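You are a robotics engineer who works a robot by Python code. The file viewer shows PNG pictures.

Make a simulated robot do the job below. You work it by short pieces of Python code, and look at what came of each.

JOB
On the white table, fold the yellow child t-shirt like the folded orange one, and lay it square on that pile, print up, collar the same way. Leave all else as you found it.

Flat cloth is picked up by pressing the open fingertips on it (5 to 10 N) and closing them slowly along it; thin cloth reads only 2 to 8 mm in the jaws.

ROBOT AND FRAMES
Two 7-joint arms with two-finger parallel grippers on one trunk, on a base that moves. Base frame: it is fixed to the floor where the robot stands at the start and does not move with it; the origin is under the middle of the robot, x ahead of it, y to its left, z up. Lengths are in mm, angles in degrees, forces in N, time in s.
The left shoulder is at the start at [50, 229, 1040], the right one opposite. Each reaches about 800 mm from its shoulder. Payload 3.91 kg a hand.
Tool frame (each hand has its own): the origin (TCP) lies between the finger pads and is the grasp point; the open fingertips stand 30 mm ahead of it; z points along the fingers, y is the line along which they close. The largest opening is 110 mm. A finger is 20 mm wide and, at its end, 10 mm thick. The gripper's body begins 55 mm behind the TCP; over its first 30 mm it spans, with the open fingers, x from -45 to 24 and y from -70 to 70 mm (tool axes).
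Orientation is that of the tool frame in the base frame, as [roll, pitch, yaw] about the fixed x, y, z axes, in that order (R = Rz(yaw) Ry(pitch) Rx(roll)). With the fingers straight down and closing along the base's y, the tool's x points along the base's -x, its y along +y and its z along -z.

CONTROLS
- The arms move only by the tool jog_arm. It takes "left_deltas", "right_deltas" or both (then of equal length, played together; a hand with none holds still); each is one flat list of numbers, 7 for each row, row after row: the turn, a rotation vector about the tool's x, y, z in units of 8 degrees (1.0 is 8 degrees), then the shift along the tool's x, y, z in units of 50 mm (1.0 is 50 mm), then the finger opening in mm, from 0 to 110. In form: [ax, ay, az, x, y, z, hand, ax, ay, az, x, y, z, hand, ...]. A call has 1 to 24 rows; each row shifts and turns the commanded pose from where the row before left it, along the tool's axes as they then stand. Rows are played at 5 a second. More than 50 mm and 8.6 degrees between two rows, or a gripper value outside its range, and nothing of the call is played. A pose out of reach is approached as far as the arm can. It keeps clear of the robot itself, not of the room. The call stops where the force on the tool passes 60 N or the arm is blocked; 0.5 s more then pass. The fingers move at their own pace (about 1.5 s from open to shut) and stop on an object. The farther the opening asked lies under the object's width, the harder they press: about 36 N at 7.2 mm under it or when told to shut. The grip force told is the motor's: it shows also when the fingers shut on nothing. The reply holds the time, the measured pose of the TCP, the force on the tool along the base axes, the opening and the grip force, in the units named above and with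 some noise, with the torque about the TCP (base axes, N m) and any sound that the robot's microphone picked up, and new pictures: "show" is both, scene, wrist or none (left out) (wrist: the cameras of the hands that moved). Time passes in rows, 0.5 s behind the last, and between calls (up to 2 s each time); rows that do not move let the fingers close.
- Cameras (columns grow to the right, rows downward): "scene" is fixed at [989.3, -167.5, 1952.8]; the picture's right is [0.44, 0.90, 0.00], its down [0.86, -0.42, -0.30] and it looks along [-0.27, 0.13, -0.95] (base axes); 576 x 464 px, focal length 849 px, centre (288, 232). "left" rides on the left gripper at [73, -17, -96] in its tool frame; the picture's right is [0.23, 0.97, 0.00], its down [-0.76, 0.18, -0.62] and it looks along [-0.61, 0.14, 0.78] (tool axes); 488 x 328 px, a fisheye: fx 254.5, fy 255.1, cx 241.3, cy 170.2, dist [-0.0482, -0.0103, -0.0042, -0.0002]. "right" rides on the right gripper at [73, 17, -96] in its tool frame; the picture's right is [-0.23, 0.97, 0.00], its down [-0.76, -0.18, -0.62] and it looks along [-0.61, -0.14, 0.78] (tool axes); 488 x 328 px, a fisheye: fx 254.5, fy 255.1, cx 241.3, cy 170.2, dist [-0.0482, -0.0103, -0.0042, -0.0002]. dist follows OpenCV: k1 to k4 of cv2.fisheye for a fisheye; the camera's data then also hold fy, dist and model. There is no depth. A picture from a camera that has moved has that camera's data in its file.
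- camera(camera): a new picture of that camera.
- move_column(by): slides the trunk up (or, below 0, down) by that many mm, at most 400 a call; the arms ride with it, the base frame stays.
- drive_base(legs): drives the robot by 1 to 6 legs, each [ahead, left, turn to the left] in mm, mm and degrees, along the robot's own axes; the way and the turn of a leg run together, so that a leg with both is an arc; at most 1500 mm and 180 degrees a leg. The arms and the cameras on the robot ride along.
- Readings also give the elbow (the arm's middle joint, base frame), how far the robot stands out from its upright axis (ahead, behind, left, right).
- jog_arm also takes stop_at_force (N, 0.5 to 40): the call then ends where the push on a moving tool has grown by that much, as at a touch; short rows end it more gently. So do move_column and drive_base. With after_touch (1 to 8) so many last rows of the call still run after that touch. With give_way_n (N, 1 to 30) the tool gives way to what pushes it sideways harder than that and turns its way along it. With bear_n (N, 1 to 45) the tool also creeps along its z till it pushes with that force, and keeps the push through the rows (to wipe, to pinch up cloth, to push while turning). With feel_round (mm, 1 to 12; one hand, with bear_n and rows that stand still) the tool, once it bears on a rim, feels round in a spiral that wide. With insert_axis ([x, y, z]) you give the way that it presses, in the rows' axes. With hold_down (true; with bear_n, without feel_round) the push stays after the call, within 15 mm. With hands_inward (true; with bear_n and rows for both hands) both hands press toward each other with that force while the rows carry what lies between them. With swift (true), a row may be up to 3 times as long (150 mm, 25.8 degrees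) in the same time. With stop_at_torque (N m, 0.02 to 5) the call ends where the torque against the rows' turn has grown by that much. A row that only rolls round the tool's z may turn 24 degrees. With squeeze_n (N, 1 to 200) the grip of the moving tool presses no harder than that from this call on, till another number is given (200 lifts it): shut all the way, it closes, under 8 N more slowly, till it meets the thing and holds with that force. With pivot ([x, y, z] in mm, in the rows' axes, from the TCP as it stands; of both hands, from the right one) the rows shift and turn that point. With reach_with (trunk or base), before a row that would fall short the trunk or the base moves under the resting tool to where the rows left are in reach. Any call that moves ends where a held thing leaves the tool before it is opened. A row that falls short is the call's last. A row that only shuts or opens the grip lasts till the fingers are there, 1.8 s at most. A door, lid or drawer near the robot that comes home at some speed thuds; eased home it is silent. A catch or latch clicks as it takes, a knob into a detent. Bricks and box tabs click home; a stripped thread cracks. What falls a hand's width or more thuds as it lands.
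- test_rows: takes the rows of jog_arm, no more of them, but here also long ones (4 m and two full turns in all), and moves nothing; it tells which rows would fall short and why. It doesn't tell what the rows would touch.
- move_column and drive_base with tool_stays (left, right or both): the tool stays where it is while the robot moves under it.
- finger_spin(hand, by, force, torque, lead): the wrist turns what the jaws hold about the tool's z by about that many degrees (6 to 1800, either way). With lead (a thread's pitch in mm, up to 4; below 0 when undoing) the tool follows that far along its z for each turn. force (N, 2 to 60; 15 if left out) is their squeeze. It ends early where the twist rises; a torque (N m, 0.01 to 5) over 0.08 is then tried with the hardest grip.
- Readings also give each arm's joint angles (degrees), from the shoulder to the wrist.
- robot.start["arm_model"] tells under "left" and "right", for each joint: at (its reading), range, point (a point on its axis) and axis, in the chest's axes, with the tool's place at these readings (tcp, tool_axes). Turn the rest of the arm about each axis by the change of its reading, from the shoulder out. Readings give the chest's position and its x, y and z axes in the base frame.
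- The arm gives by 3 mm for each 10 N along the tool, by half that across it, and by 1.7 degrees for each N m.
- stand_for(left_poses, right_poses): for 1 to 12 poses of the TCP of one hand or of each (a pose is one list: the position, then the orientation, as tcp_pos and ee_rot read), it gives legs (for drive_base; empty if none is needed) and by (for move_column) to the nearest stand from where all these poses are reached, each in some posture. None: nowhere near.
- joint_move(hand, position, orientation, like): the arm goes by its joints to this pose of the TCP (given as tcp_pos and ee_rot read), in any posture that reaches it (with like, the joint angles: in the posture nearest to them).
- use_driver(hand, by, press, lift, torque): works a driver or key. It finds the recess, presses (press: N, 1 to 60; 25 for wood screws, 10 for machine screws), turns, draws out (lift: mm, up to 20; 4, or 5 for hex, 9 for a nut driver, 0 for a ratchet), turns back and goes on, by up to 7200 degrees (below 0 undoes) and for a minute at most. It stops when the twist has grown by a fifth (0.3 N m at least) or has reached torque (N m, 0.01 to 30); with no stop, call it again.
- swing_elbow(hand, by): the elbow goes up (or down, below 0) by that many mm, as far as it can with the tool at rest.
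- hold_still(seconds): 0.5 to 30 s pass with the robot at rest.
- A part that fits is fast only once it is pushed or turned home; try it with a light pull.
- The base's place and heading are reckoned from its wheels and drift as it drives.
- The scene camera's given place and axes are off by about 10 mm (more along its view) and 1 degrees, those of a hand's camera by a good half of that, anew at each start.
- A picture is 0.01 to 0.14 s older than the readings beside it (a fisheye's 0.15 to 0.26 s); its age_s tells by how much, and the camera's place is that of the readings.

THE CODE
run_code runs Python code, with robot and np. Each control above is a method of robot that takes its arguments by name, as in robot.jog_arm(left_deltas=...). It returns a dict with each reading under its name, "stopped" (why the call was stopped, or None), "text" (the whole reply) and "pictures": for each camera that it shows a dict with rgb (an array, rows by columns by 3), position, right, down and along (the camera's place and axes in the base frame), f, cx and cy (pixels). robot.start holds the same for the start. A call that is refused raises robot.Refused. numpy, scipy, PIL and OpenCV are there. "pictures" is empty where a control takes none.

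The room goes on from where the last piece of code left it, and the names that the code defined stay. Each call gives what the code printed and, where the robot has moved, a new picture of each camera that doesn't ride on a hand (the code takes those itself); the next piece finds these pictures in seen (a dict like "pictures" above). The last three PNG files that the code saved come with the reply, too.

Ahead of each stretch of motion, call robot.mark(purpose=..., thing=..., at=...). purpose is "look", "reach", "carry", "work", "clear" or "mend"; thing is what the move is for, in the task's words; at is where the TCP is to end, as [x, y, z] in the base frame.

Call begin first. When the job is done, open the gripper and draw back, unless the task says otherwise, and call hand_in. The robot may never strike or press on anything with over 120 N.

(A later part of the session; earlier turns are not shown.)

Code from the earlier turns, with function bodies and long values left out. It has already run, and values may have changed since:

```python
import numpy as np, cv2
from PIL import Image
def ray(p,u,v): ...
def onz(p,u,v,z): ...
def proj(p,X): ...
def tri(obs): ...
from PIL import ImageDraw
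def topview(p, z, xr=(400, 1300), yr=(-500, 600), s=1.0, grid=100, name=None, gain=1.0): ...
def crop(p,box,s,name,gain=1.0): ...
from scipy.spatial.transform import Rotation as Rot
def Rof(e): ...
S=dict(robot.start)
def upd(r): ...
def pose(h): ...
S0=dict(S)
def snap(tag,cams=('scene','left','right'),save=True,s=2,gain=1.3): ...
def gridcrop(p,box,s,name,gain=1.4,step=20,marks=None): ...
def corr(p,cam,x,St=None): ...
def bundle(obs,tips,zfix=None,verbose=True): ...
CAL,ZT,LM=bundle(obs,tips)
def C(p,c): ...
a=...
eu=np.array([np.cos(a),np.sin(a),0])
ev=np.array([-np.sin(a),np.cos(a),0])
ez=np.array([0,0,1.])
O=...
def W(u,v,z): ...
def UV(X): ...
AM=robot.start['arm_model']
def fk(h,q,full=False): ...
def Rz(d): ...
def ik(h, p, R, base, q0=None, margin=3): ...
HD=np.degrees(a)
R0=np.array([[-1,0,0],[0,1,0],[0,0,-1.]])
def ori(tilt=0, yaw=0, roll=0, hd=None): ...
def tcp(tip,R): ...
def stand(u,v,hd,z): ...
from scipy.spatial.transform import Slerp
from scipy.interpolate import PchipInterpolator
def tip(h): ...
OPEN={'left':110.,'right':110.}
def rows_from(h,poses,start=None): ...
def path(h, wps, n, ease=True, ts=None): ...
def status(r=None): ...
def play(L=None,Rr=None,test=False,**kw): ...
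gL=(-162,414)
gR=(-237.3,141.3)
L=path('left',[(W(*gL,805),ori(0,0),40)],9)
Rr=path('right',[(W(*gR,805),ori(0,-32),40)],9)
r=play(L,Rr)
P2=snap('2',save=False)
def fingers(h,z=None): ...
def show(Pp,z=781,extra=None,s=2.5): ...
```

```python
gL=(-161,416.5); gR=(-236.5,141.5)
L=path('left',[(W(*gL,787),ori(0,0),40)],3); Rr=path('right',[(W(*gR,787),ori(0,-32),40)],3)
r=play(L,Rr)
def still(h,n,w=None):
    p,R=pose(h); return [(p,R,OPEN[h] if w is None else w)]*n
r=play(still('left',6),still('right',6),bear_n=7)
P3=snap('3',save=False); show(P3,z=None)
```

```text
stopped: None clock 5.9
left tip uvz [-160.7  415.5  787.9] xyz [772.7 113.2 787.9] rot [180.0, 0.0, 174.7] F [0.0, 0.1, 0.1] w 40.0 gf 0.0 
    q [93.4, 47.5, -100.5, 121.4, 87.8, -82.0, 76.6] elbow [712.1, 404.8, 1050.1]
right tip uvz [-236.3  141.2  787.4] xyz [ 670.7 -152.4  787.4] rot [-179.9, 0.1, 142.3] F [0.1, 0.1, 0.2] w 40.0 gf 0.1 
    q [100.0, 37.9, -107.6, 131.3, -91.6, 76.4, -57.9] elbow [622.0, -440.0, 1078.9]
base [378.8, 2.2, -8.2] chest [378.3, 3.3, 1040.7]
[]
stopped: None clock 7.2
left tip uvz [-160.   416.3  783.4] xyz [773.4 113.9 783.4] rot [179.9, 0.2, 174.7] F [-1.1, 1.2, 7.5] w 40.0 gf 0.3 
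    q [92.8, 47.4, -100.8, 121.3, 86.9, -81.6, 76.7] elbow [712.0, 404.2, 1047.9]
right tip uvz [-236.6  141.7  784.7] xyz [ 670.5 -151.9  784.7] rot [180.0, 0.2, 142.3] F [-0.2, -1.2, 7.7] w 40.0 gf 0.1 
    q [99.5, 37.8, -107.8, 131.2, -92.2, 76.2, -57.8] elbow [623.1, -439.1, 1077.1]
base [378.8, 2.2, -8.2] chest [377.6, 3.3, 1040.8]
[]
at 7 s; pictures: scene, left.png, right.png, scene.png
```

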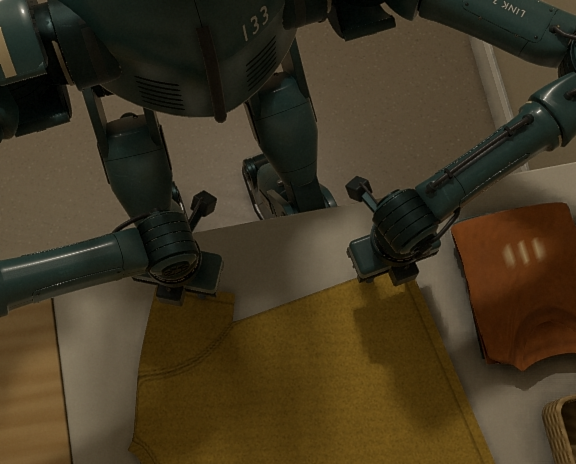

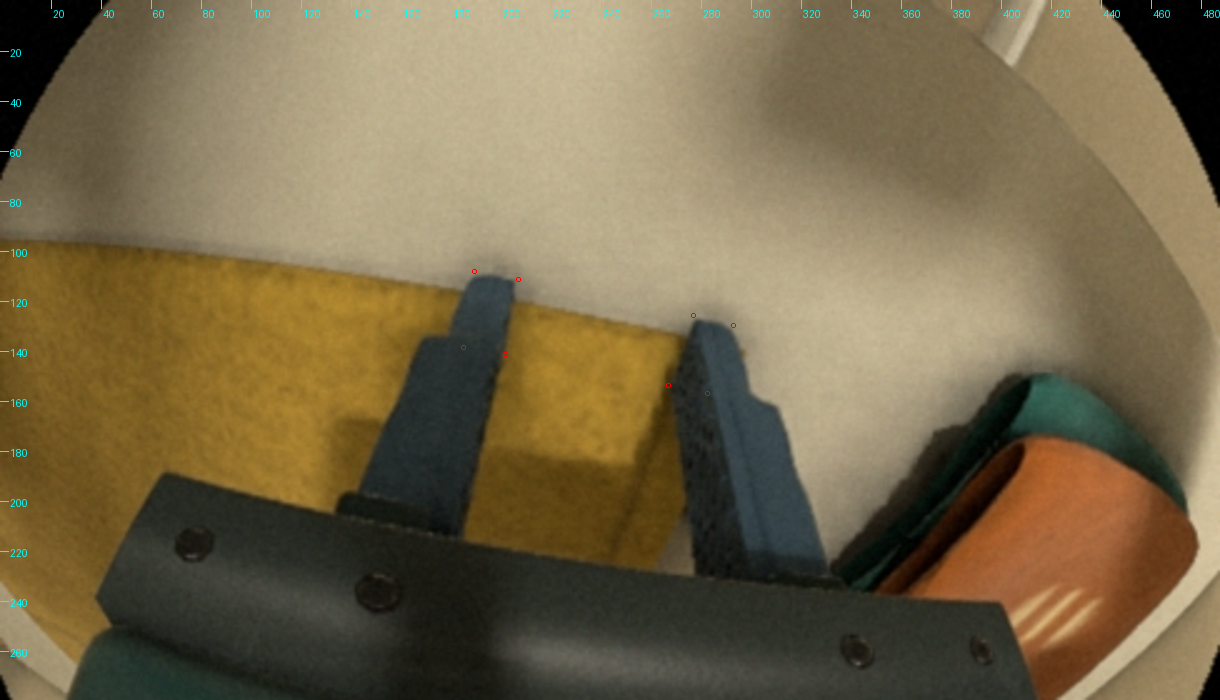

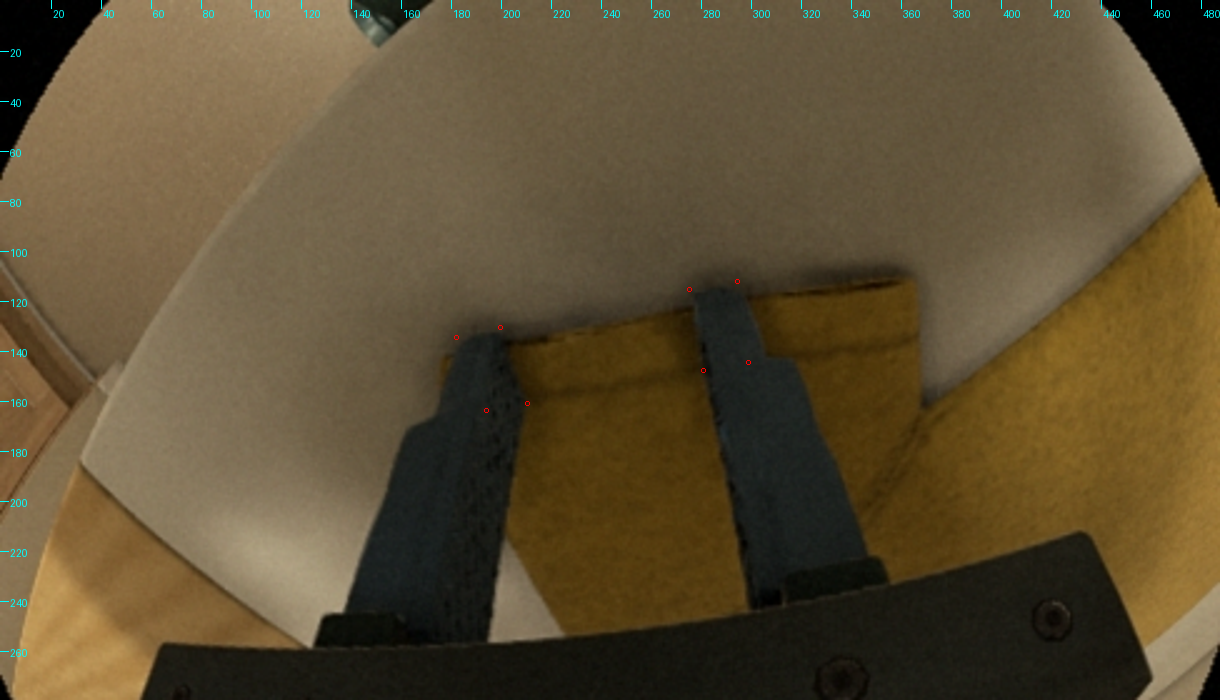

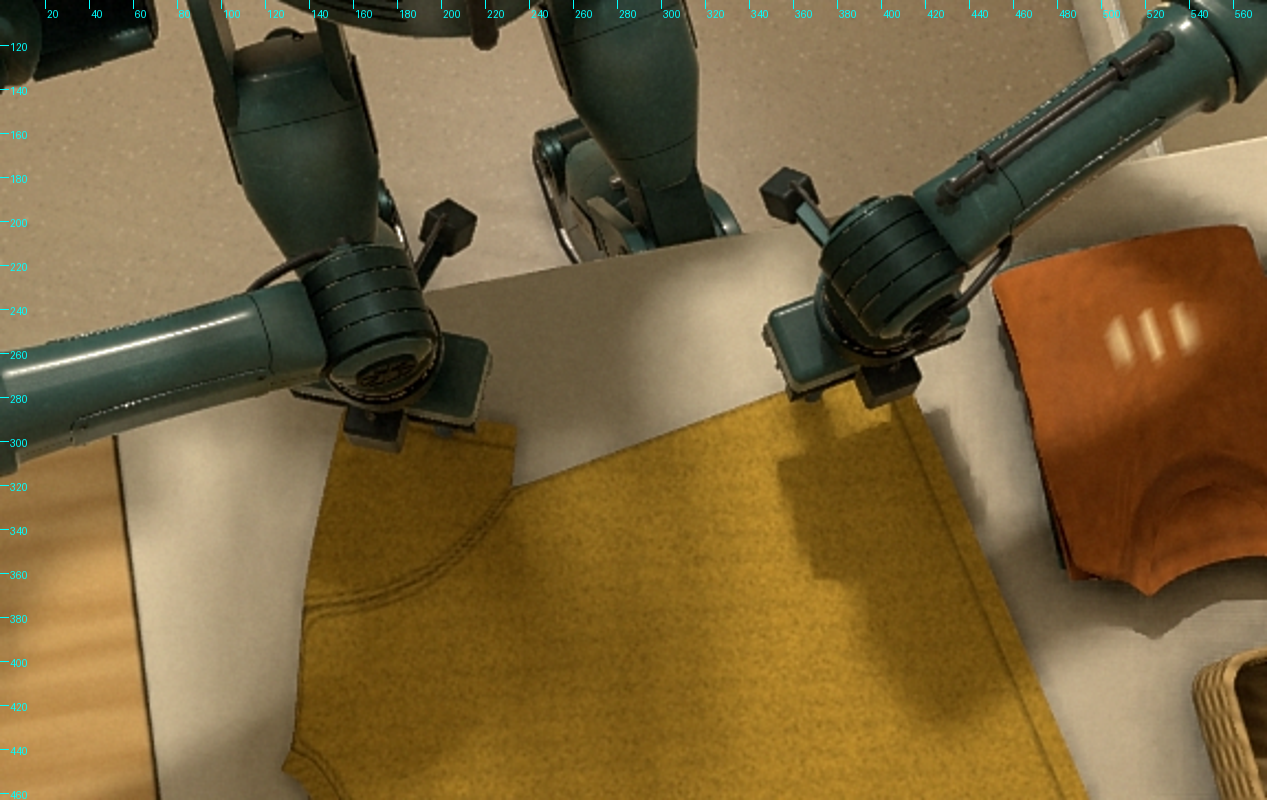

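```python
def pinch(h,dy,w0=None,n=7,hold=3):
    p,R=pose(h); w0=OPEN[h] if w0 is None else w0; out=[]
    ws=list(np.linspace(w0,13,n+1)[1:])+[0]*hold
    for w in ws:
        out.append((p+R[:,1]*dy*min(1,(w0-w)/(w0-6)),R,w))
    return out
robot.mark(purpose='work',thing='pinch the near side of the yellow t-shirt',at=[float(x) for x in pose('left')[0]])
r=play(pinch('left',-12),pinch('right',5),bear_n=7)
P4=snap('4',save=False); show(P4,z=None)
```

```text
stopped: None clock 9.4
left tip uvz [-160.3  404.   783.3] xyz [771.9 101.7 783.3] rot [179.7, 0.2, 174.8] F [0.2, 2.2, 7.5] w 4.1 gf 9.4 
    q [92.6, 45.0, -100.4, 120.7, 86.9, -81.9, 78.6] elbow [719.0, 393.0, 1046.9]
right tip uvz [-234.   145.7  785. ] xyz [ 673.4 -148.2  785. ] rot [-179.9, 0.1, 142.3] F [-0.6, -0.4, 4.4] w 4.1 gf 5.9 
    q [99.4, 36.9, -107.5, 130.4, -91.9, 76.3, -57.7] elbow [626.0, -436.1, 1077.0]
base [378.7, 2.3, -8.2] chest [377.8, 3.4, 1040.7]
[]
at 9 s; pictures: scene, left.png, right.png, scene.png
```

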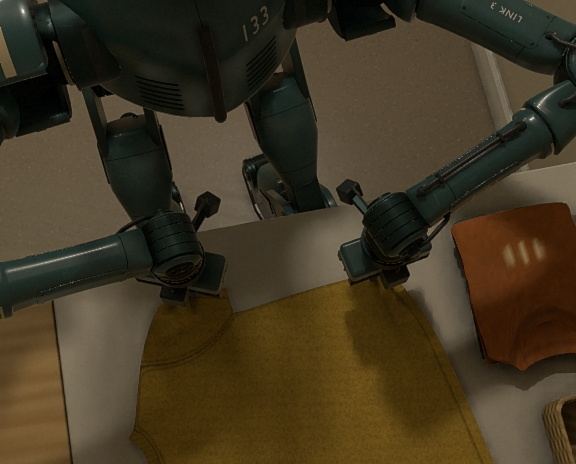

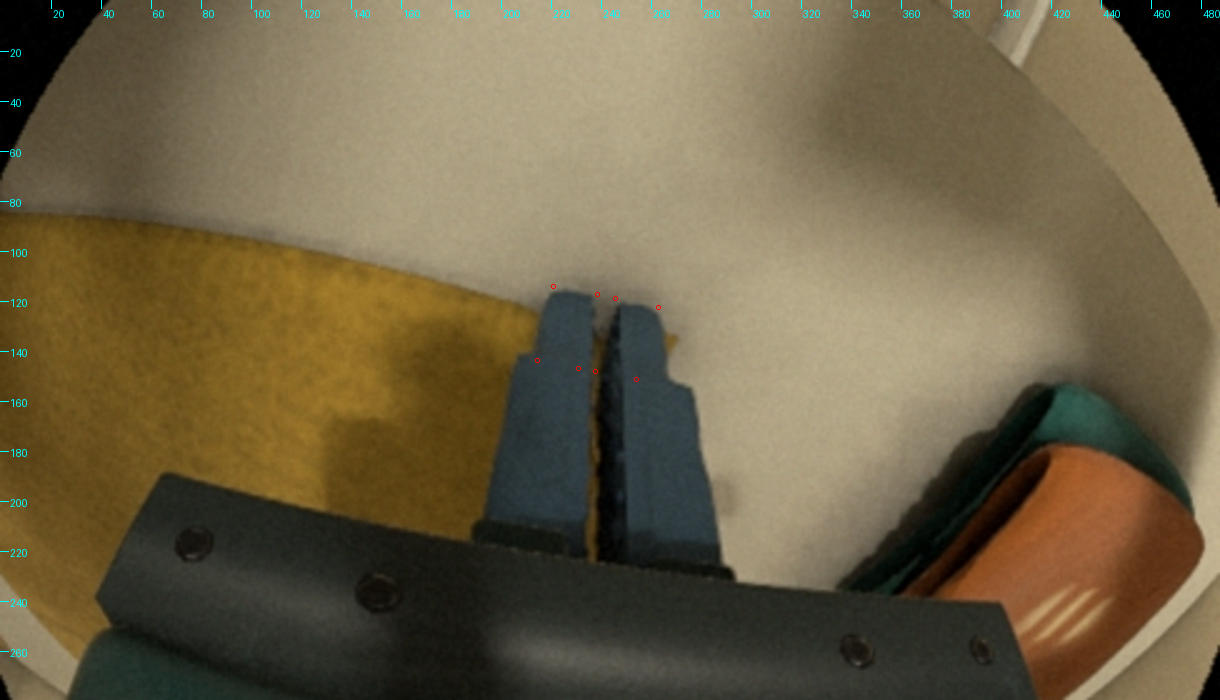

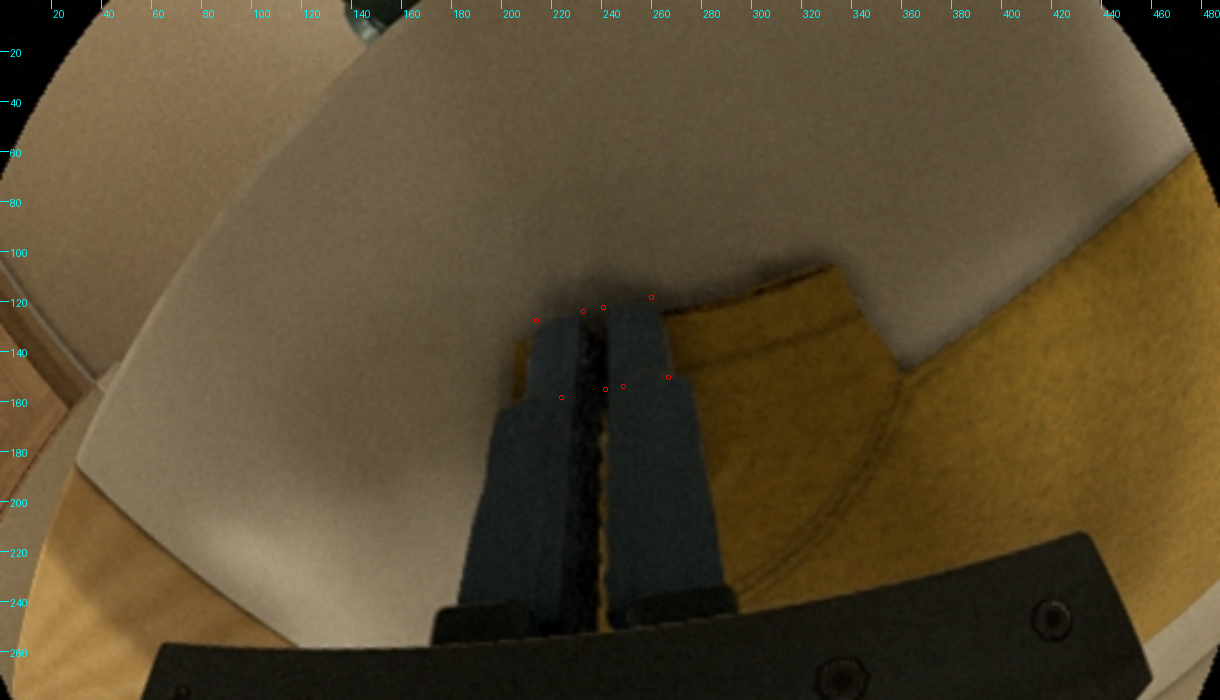

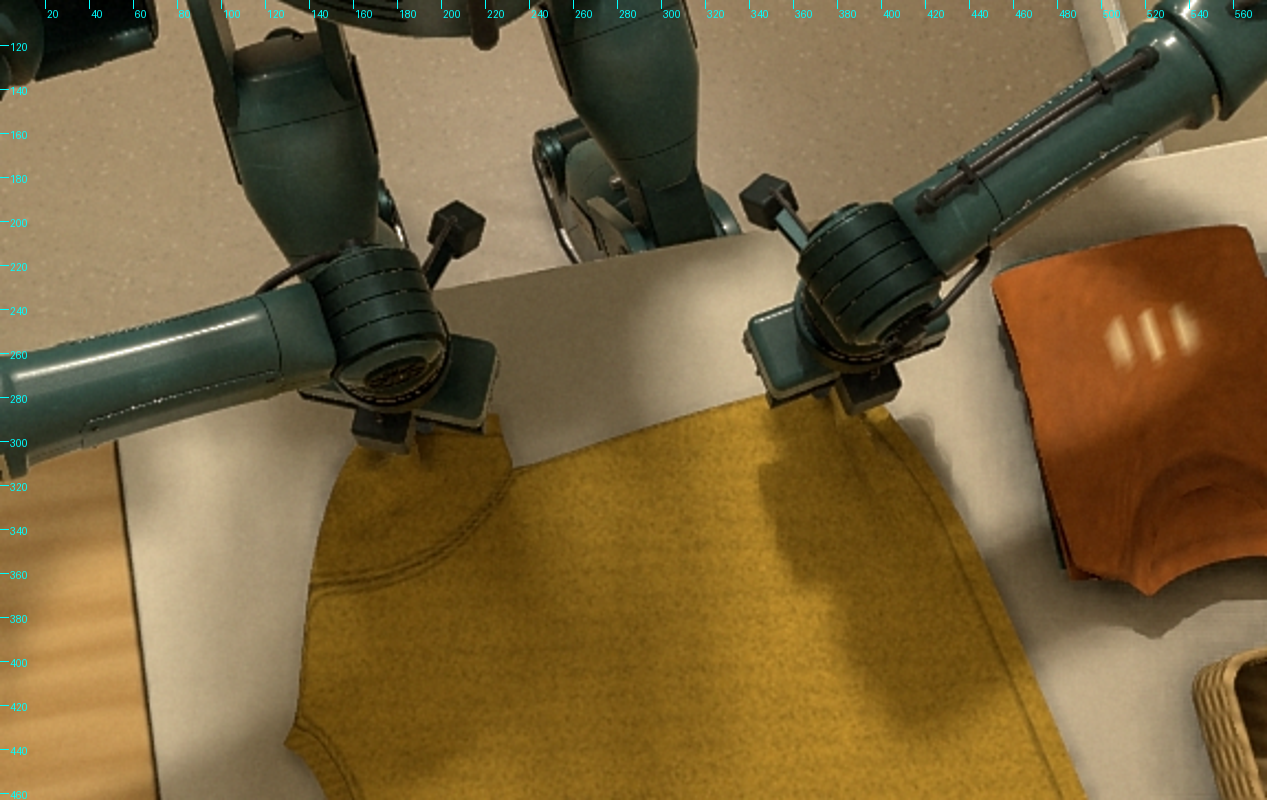

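```python
def uvview(p,c,z=783,ur=(-330,300),vr=(-80,520),s=1.8,name='uv.png',gain=1.6,grid=50,marks=None):
    q=C(p,c)
    us=np.arange(ur[1],ur[0],-1/s); vs=np.arange(vr[1],vr[0],-1/s)
    U,V=np.meshgrid(us,vs,indexing='ij')
    X=O+U[...,None]*eu+V[...,None]*ev+z*ez
    uv=proj(q,X).astype(np.float32)
    im=cv2.remap(p['rgb'],uv[...,0],uv[...,1],cv2.INTER_CUBIC)
    I=Image.fromarray(np.clip(im.astype(float)*gain,0,255).astype(np.uint8)).convert('RGBA'); ov=Image.new('RGBA',I.size,(0,0,0,0)); d=ImageDraw.Draw(ov)
    for x in range(int(np.ceil(ur[0]/grid)*grid),int(ur[1]),grid):
        r_=(ur[1]-x)*s; d.line([(0,r_),(I.width,r_)],fill=(0,255,255,70)); d.text((2,r_+1),str(x),fill=(255,255,255,255))
    for y in range(int(np.ceil(vr[0]/grid)*grid),int(vr[1]),grid):
        c_=(vr[1]-y)*s; d.line([(c_,0),(c_,I.height)],fill=(0,255,255,70)); d.text((c_+2,2),str(y),fill=(255,255,255,255))
    if marks is not None:
        for m in marks:
            c_=((vr[1]-m[1])*s,(ur[1]-m[0])*s); d.ellipse([c_[0]-3,c_[1]-3,c_[0]+3,c_[1]+3],outline=(255,0,0,255))
    I=Image.alpha_composite(I,ov).convert('RGB')
    if name: I.save(name)
    return I
uvview(P4['scene'],'scene',ur=(-300,200),marks=[UV(LM[k]) for k in LM])
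r=robot.camera(camera='scene'); print({k:v for k,v in r.items() if k not in('pictures',)})
```

```text
{'stopped': None, 'text': 'taken', 'taken': ''}
at 9 s; pictures: uv.png
```

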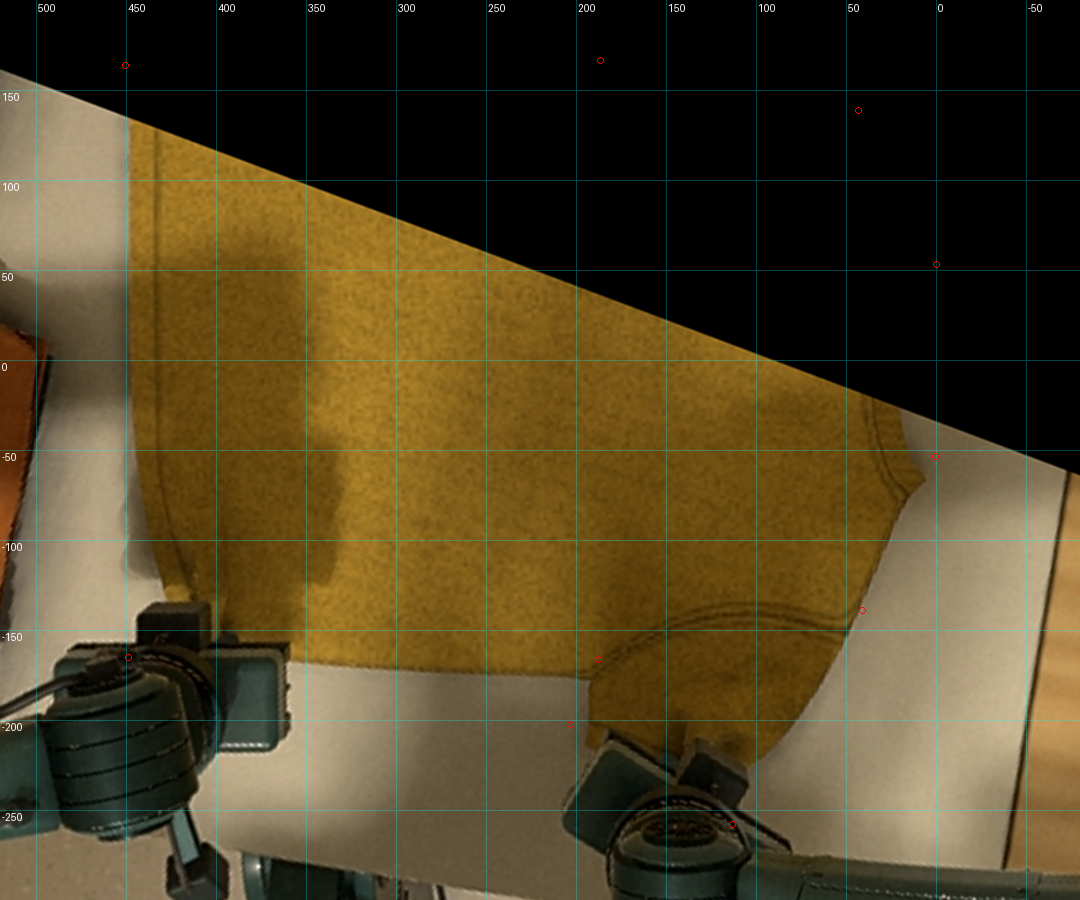

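```python
robot.mark(purpose='work',thing='fold the near side of the yellow t-shirt',at=[float(x) for x in W(-100,145,935)])
L=path('left',[(W(-142,404,814),ori(-5,0),0),(W(-98,404,843),ori(-15,0),0)],9)
Rr=path('right',[(W(-190,146,850),ori(-4,-18),0),(W(-104,146,905),ori(-10,0),0)],9)
r=play(L,Rr)
P5=snap('5',save=False); show(P5,z=None)
```

```text
stopped: None clock 11.7
left tip uvz [-98.7 403.6 839.4] xyz [833.2  95.3 839.4] rot [-179.8, -15.1, 174.1] F [0.1, 0.3, 0.3] w 4.1 gf 8.6 
    q [94.8, 36.1, -94.8, 92.5, 106.8, -95.6, 58.7] elbow [742.0, 351.1, 1061.9]
right tip uvz [-103.7  145.4  903. ] xyz [ 803.1 -161.2  903. ] rot [179.8, -10.3, 174.5] F [-0.2, 0.2, 0.1] w 4.1 gf 6.0 
    q [104.3, 28.1, -95.6, 90.4, -68.3, 96.2, -120.1] elbow [649.8, -396.0, 1109.1]
base [378.7, 2.2, -8.2] chest [378.3, 3.0, 1041.4]
[]
at 12 s; pictures: scene, left.png, right.png, scene.png
```

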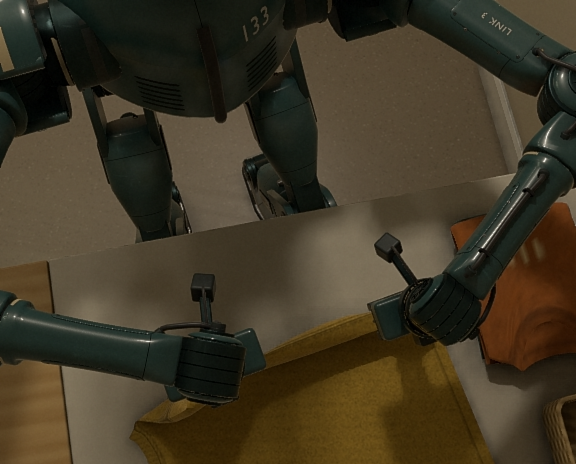

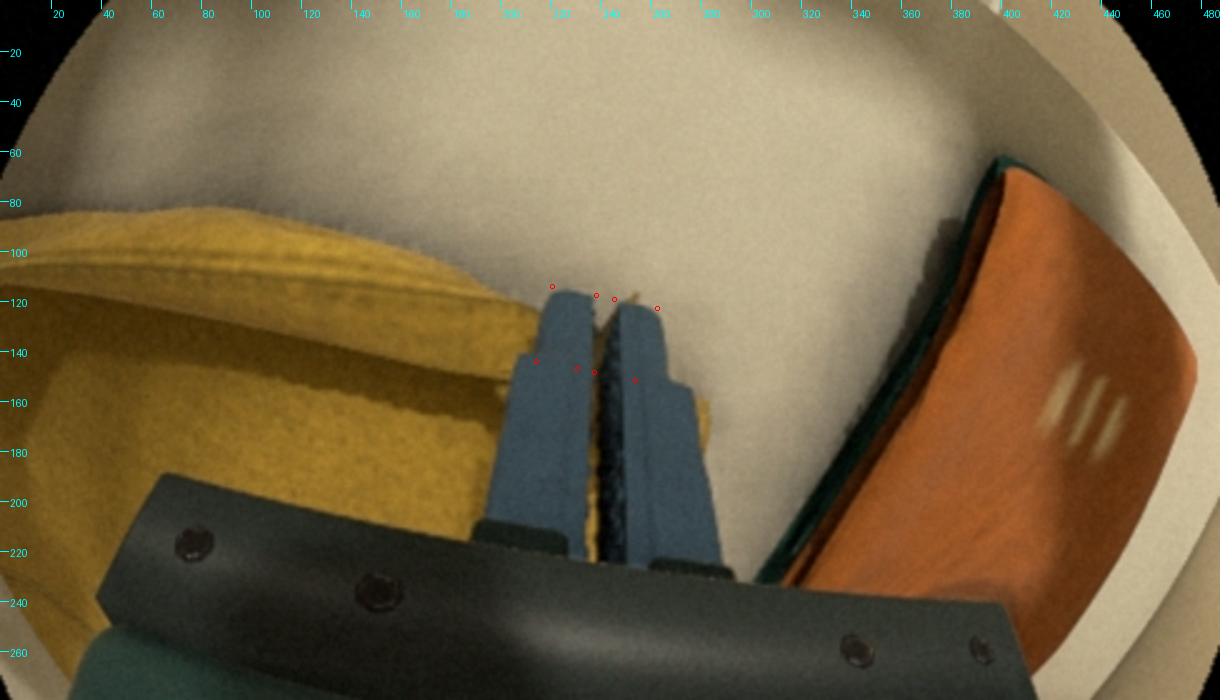

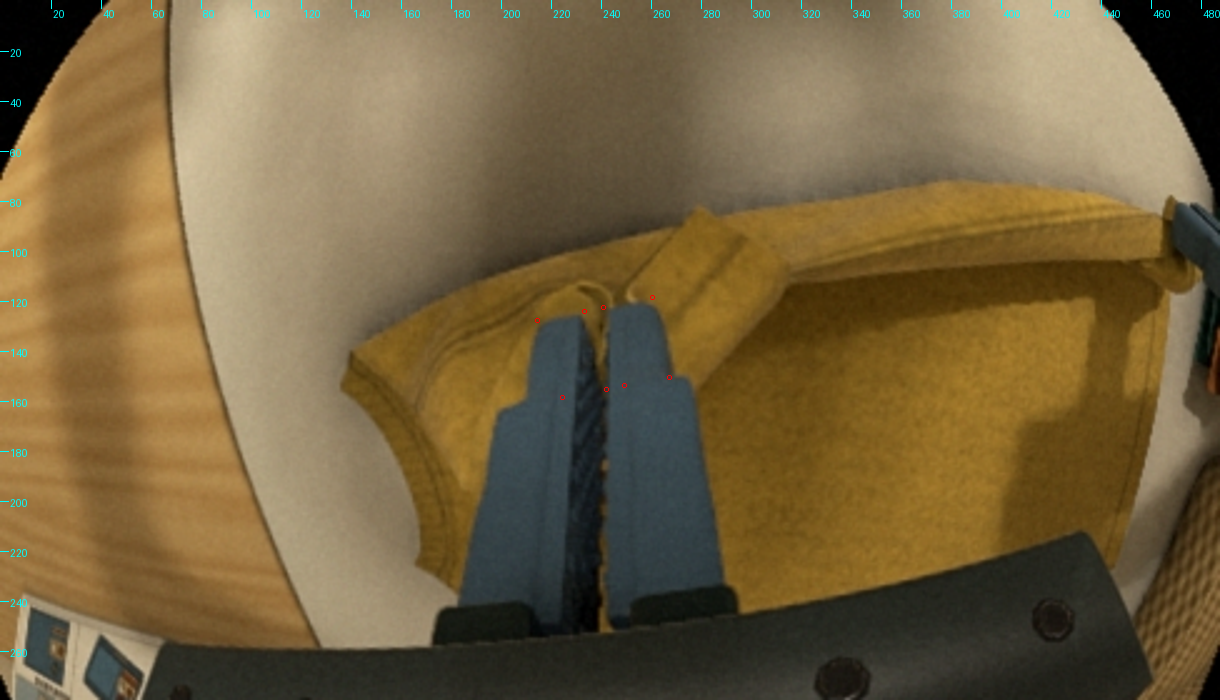

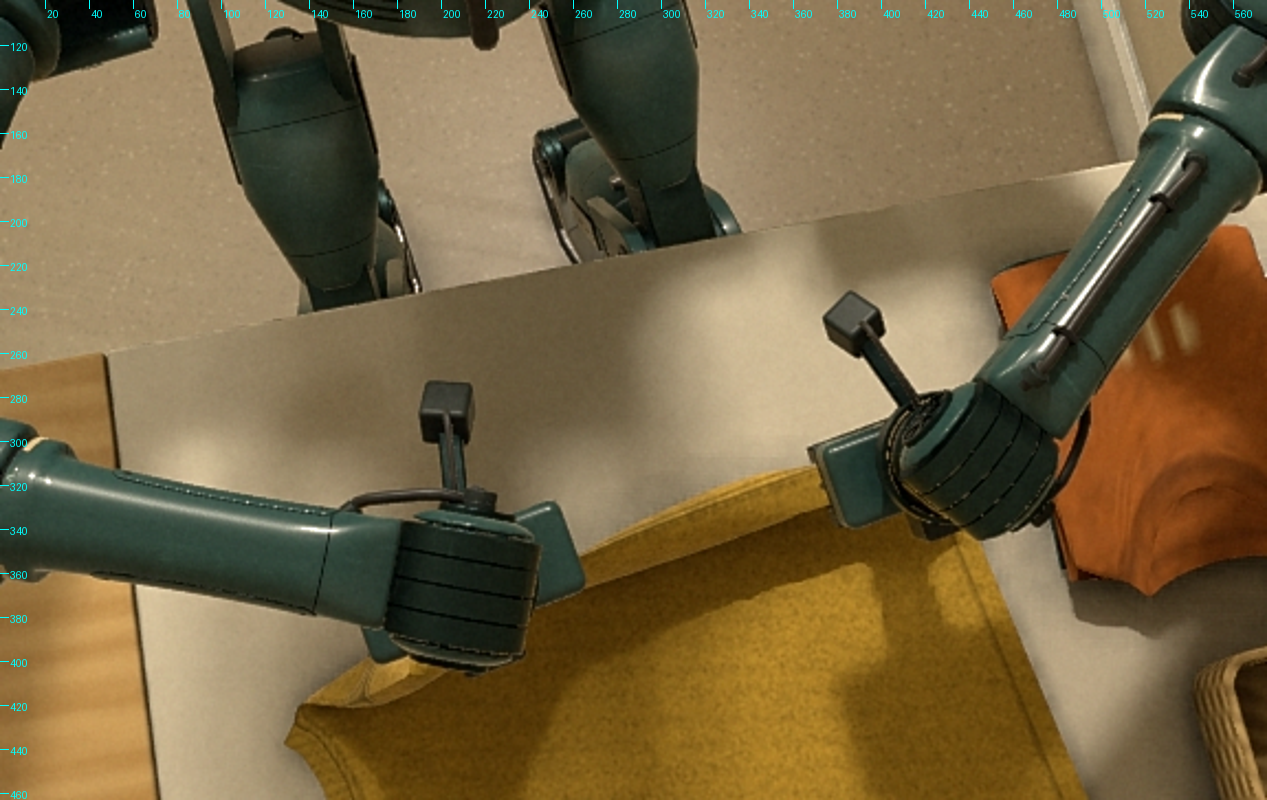

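```python
r=upd(robot.drive_base(legs=[[80,0,0]],tool_stays='both')); status(r); print([l for l in r['text'].split('\n') if l.split(':')[0] not in r])
L=path('left',[(W(-60,404,822),ori(-35,0),0),(W(-34,404,800),ori(-48,0),0)],10)
Rr=path('right',[(W(-30,146,860),ori(-25,10),0),(W(28,146,806),ori(-35,20),0)],10)
t=play(L,Rr,test=True)
P6=snap('6',save=False); show(P6,z=None)
```

```text
stopped: stopped in leg 1: the robot was blocked (the scanner: something stands in the base's way); the commanded pose is now the measured one clock 16.5
left tip uvz [-99.4 403.6 839.6] xyz [832.5  95.4 839.6] rot [-179.9, -15.0, 174.2] F [0.2, 0.1, 0.1] w 4.1 gf 8.5 
    q [96.1, 43.1, -95.2, 110.6, 107.9, -92.7, 69.5] elbow [794.1, 375.1, 1064.1]
right tip uvz [-105.1  145.7  902.3] xyz [ 801.7 -160.7  902.3] rot [179.9, -10.1, 174.4] F [0.3, 0.3, 0.3] w 4.1 gf 5.8 
    q [106.3, 33.7, -94.7, 108.2, -66.1, 93.1, -108.2] elbow [699.9, -430.9, 1114.1]
base [444.4, -6.6, -8.3] chest [448.1, -7.0, 1040.1]
[]
every row is in reach
at 16 s; pictures: scene, left.png, right.png, scene.png
```

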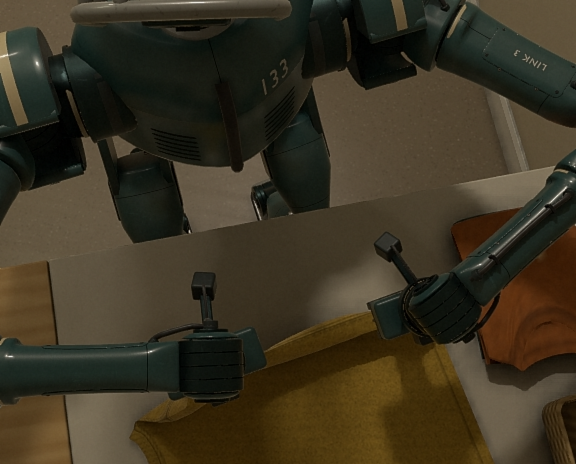

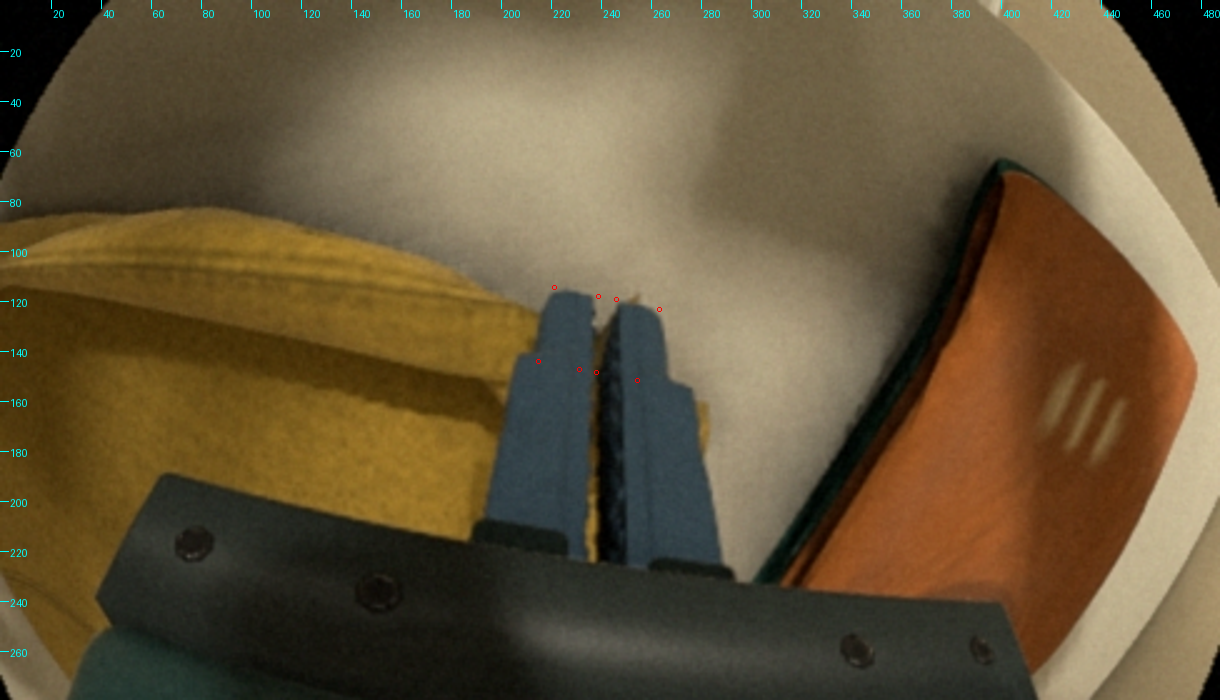

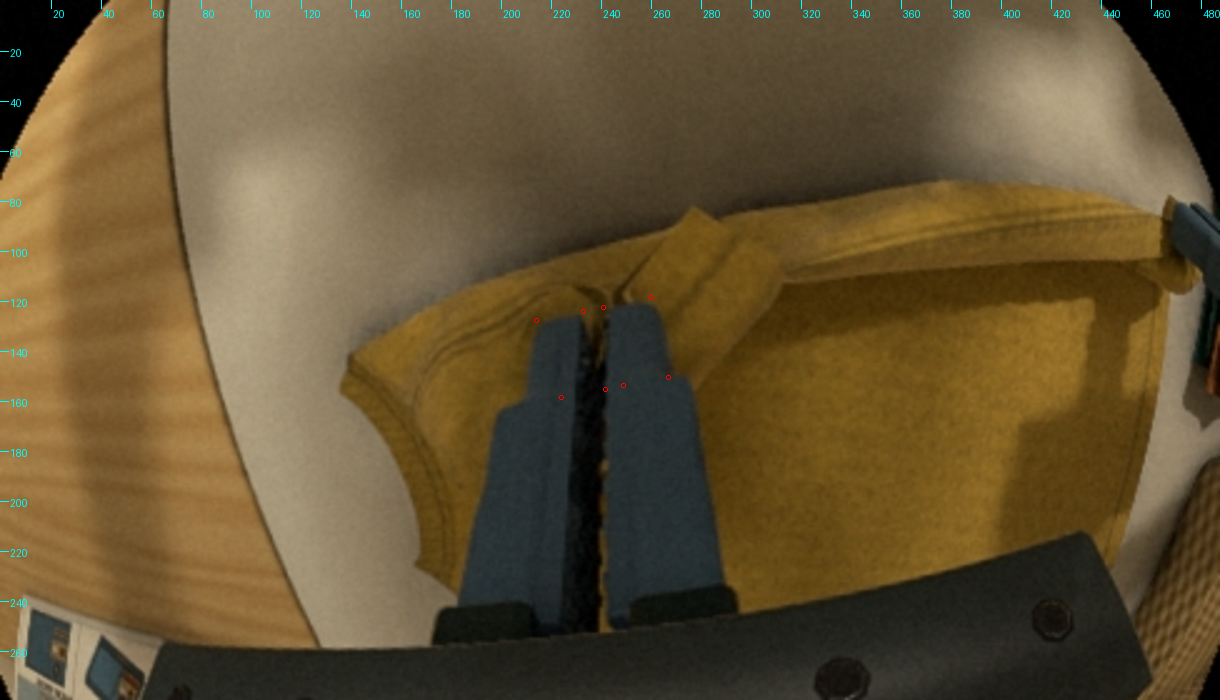

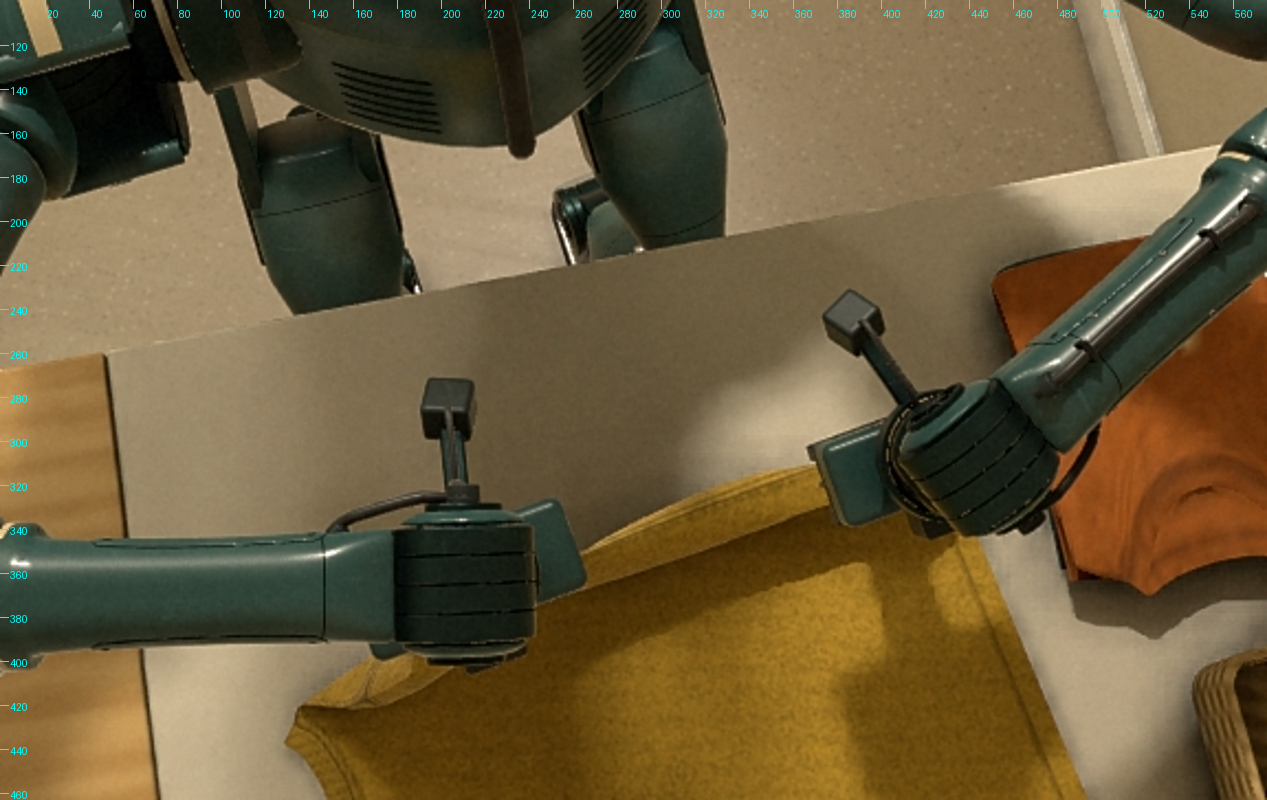

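```python
status()
robot.mark(purpose='work',thing='fold the near side of the yellow t-shirt',at=[float(x) for x in W(40,146,830)])
L=path('left',[(W(-62,404,822),ori(-33,0),0),(W(-38,404,802),ori(-45,0),0)],11)
Rr=path('right',[(W(-34,146,860),ori(-23,10),0),(W(22,146,808),ori(-33,20),0)],11)
r=play(L,Rr)
P7=snap('7',save=False); show(P7,z=None)
uvview(P7['scene'],'scene',ur=(-300,200),name='scene.png')
```

```text
left tip uvz [-99.4 403.6 839.6] xyz [832.5  95.4 839.6] rot [-179.9, -15.0, 174.2] F [0.2, 0.1, 0.1] w 4.1 gf 8.5 
    q [96.1, 43.1, -95.2, 110.6, 107.9, -92.7, 69.5] elbow [794.1, 375.1, 1064.1]
right tip uvz [-105.1  145.7  902.3] xyz [ 801.7 -160.7  902.3] rot [179.9, -10.1, 174.4] F [0.3, 0.3, 0.3] w 4.1 gf 5.8 
    q [106.3, 33.7, -94.7, 108.2, -66.1, 93.1, -108.2] elbow [699.9, -430.9, 1114.1]
base [444.4, -6.6, -8.3] chest [448.1, -7.0, 1040.1]
stopped: None clock 19.2
left tip uvz [-38.8 403.4 801.7] xyz [892.8  89.3 801.7] rot [179.9, -45.0, 174.2] F [-0.2, 0.1, 1.0] w 4.1 gf 8.7 
    q [87.6, 23.1, -102.4, 62.5, 124.2, -111.1, 43.7] elbow [833.9, 274.9, 1023.1]
right tip uvz [ 22.1 145.8 808. ] xyz [ 928.3 -173.   808. ] rot [179.9, -33.2, -165.5] F [-0.1, 0.2, 0.8] w 4.1 gf 5.9 
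    q [89.5, 0.7, -102.8, 38.2, -71.7, 113.8, -164.5] elbow [774.9, -268.9, 1032.2]
base [444.4, -6.6, -8.3] chest [448.2, -7.0, 1039.6]
[]
at 19 s; pictures: scene, left.png, right.png, scene.png
```

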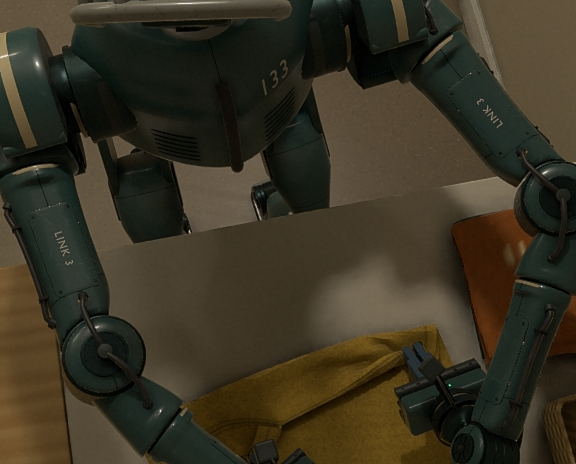

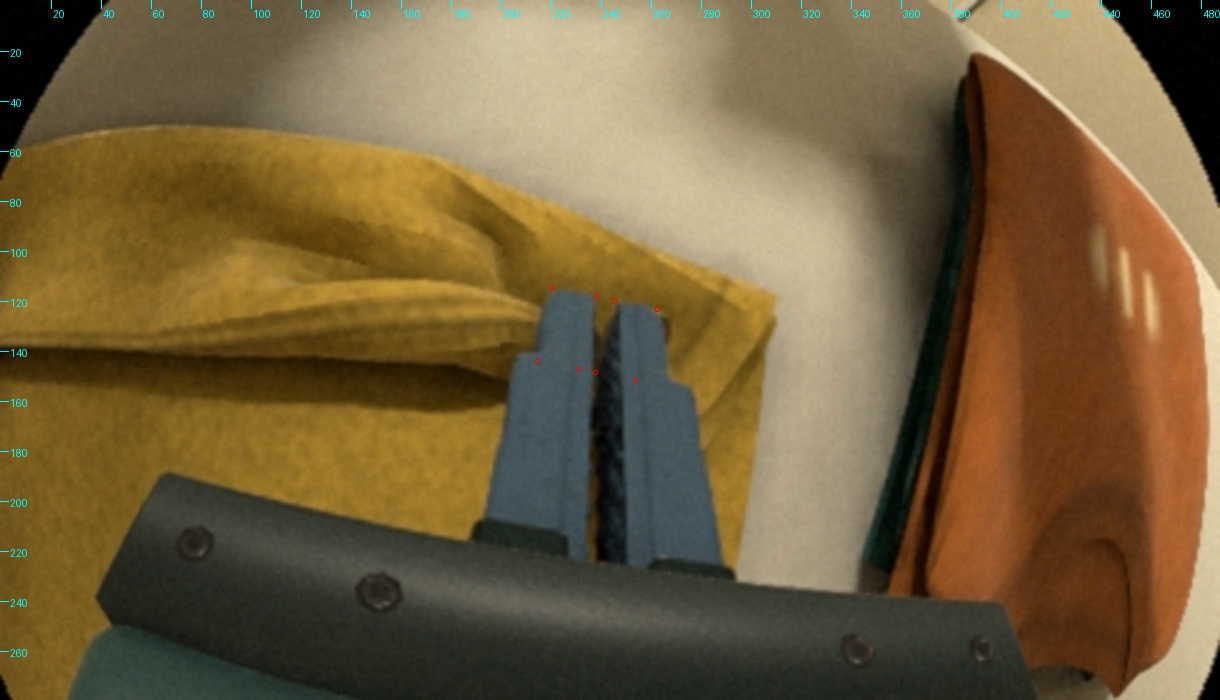

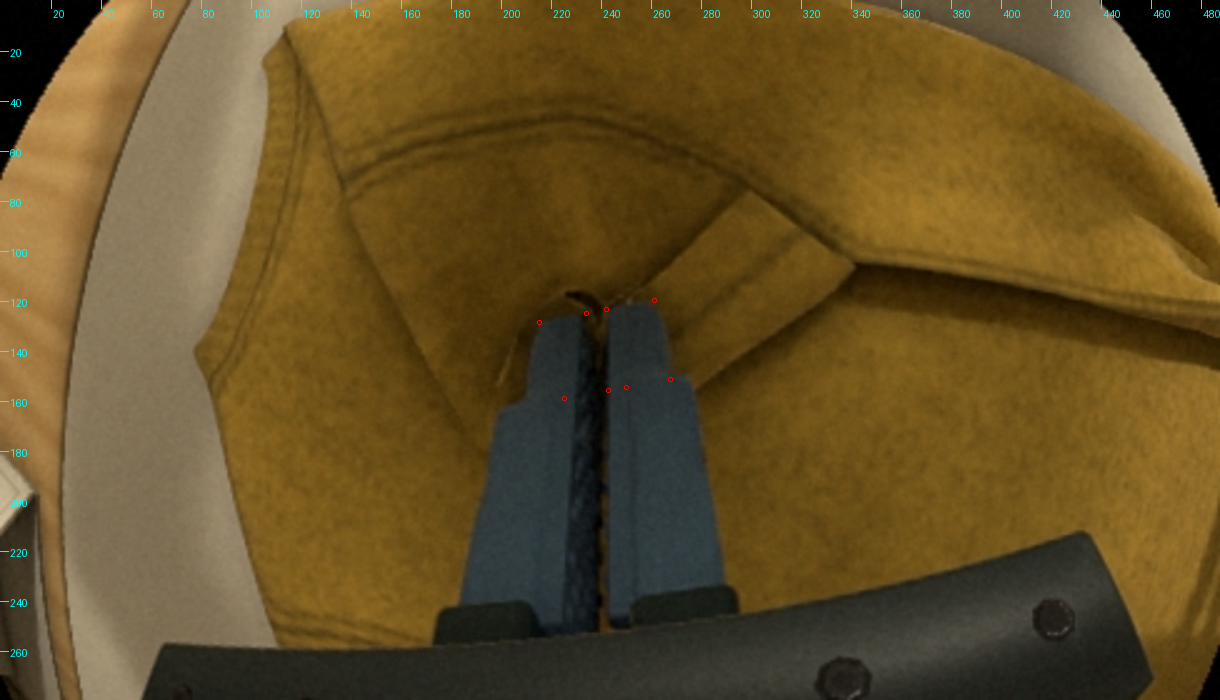

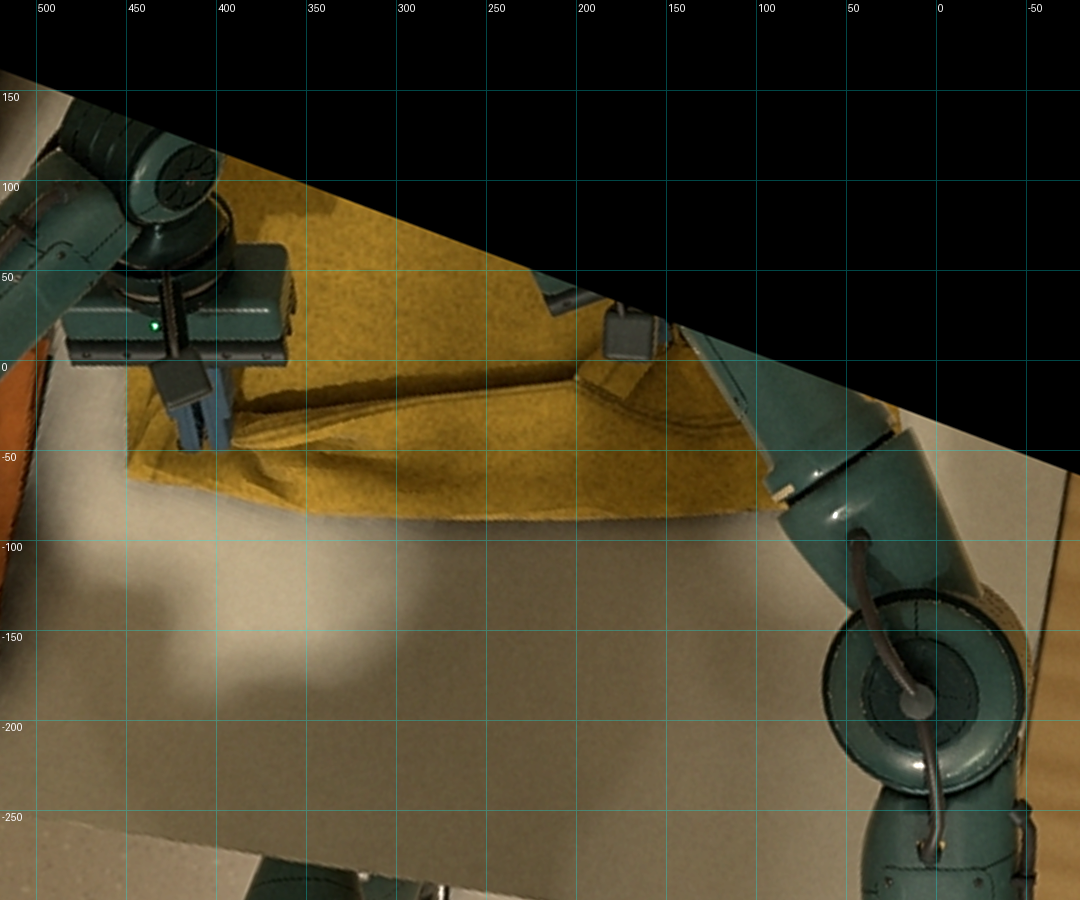

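```python
mk=[UV(LM[k]) for k in LM]
uvview(P7['right'],'right',z=785,ur=(-150,300),vr=(-60,500),s=2,name='right.png',gain=1.4,marks=mk)
uvview(P7['left'],'left',z=785,ur=(-150,300),vr=(0,600),s=2,name='left.png',gain=1.3,marks=mk)
uvview(P6['right'],'right',z=785,ur=(-150,300),vr=(-60,500),s=2,name='b.png',gain=1.4,marks=mk)
def puv(Pp,c,u,v,z=785): return UV(onz(C(Pp[c],c),u,v,z)).round(1)
print('neckN',puv(P7,'right',104.5,24),'neckF',puv(P7,'right',77,140),'fold at shoulder',puv(P7,'right',113,11))
print('before: neckN',puv(P6,'right',136,153),'neckF',puv(P6,'right',165.5,225))
```

```text
neckN [-62.8   7.7 785. ] neckF [ 40.3   5.6 785. ] fold at shoulder [-75.7  12.5 785. ]
before: neckN [-71.6   9.2 785. ] neckF [ 34.8   5.6 785. ]
at 19 s; pictures: right.png, left.png, b.png
```

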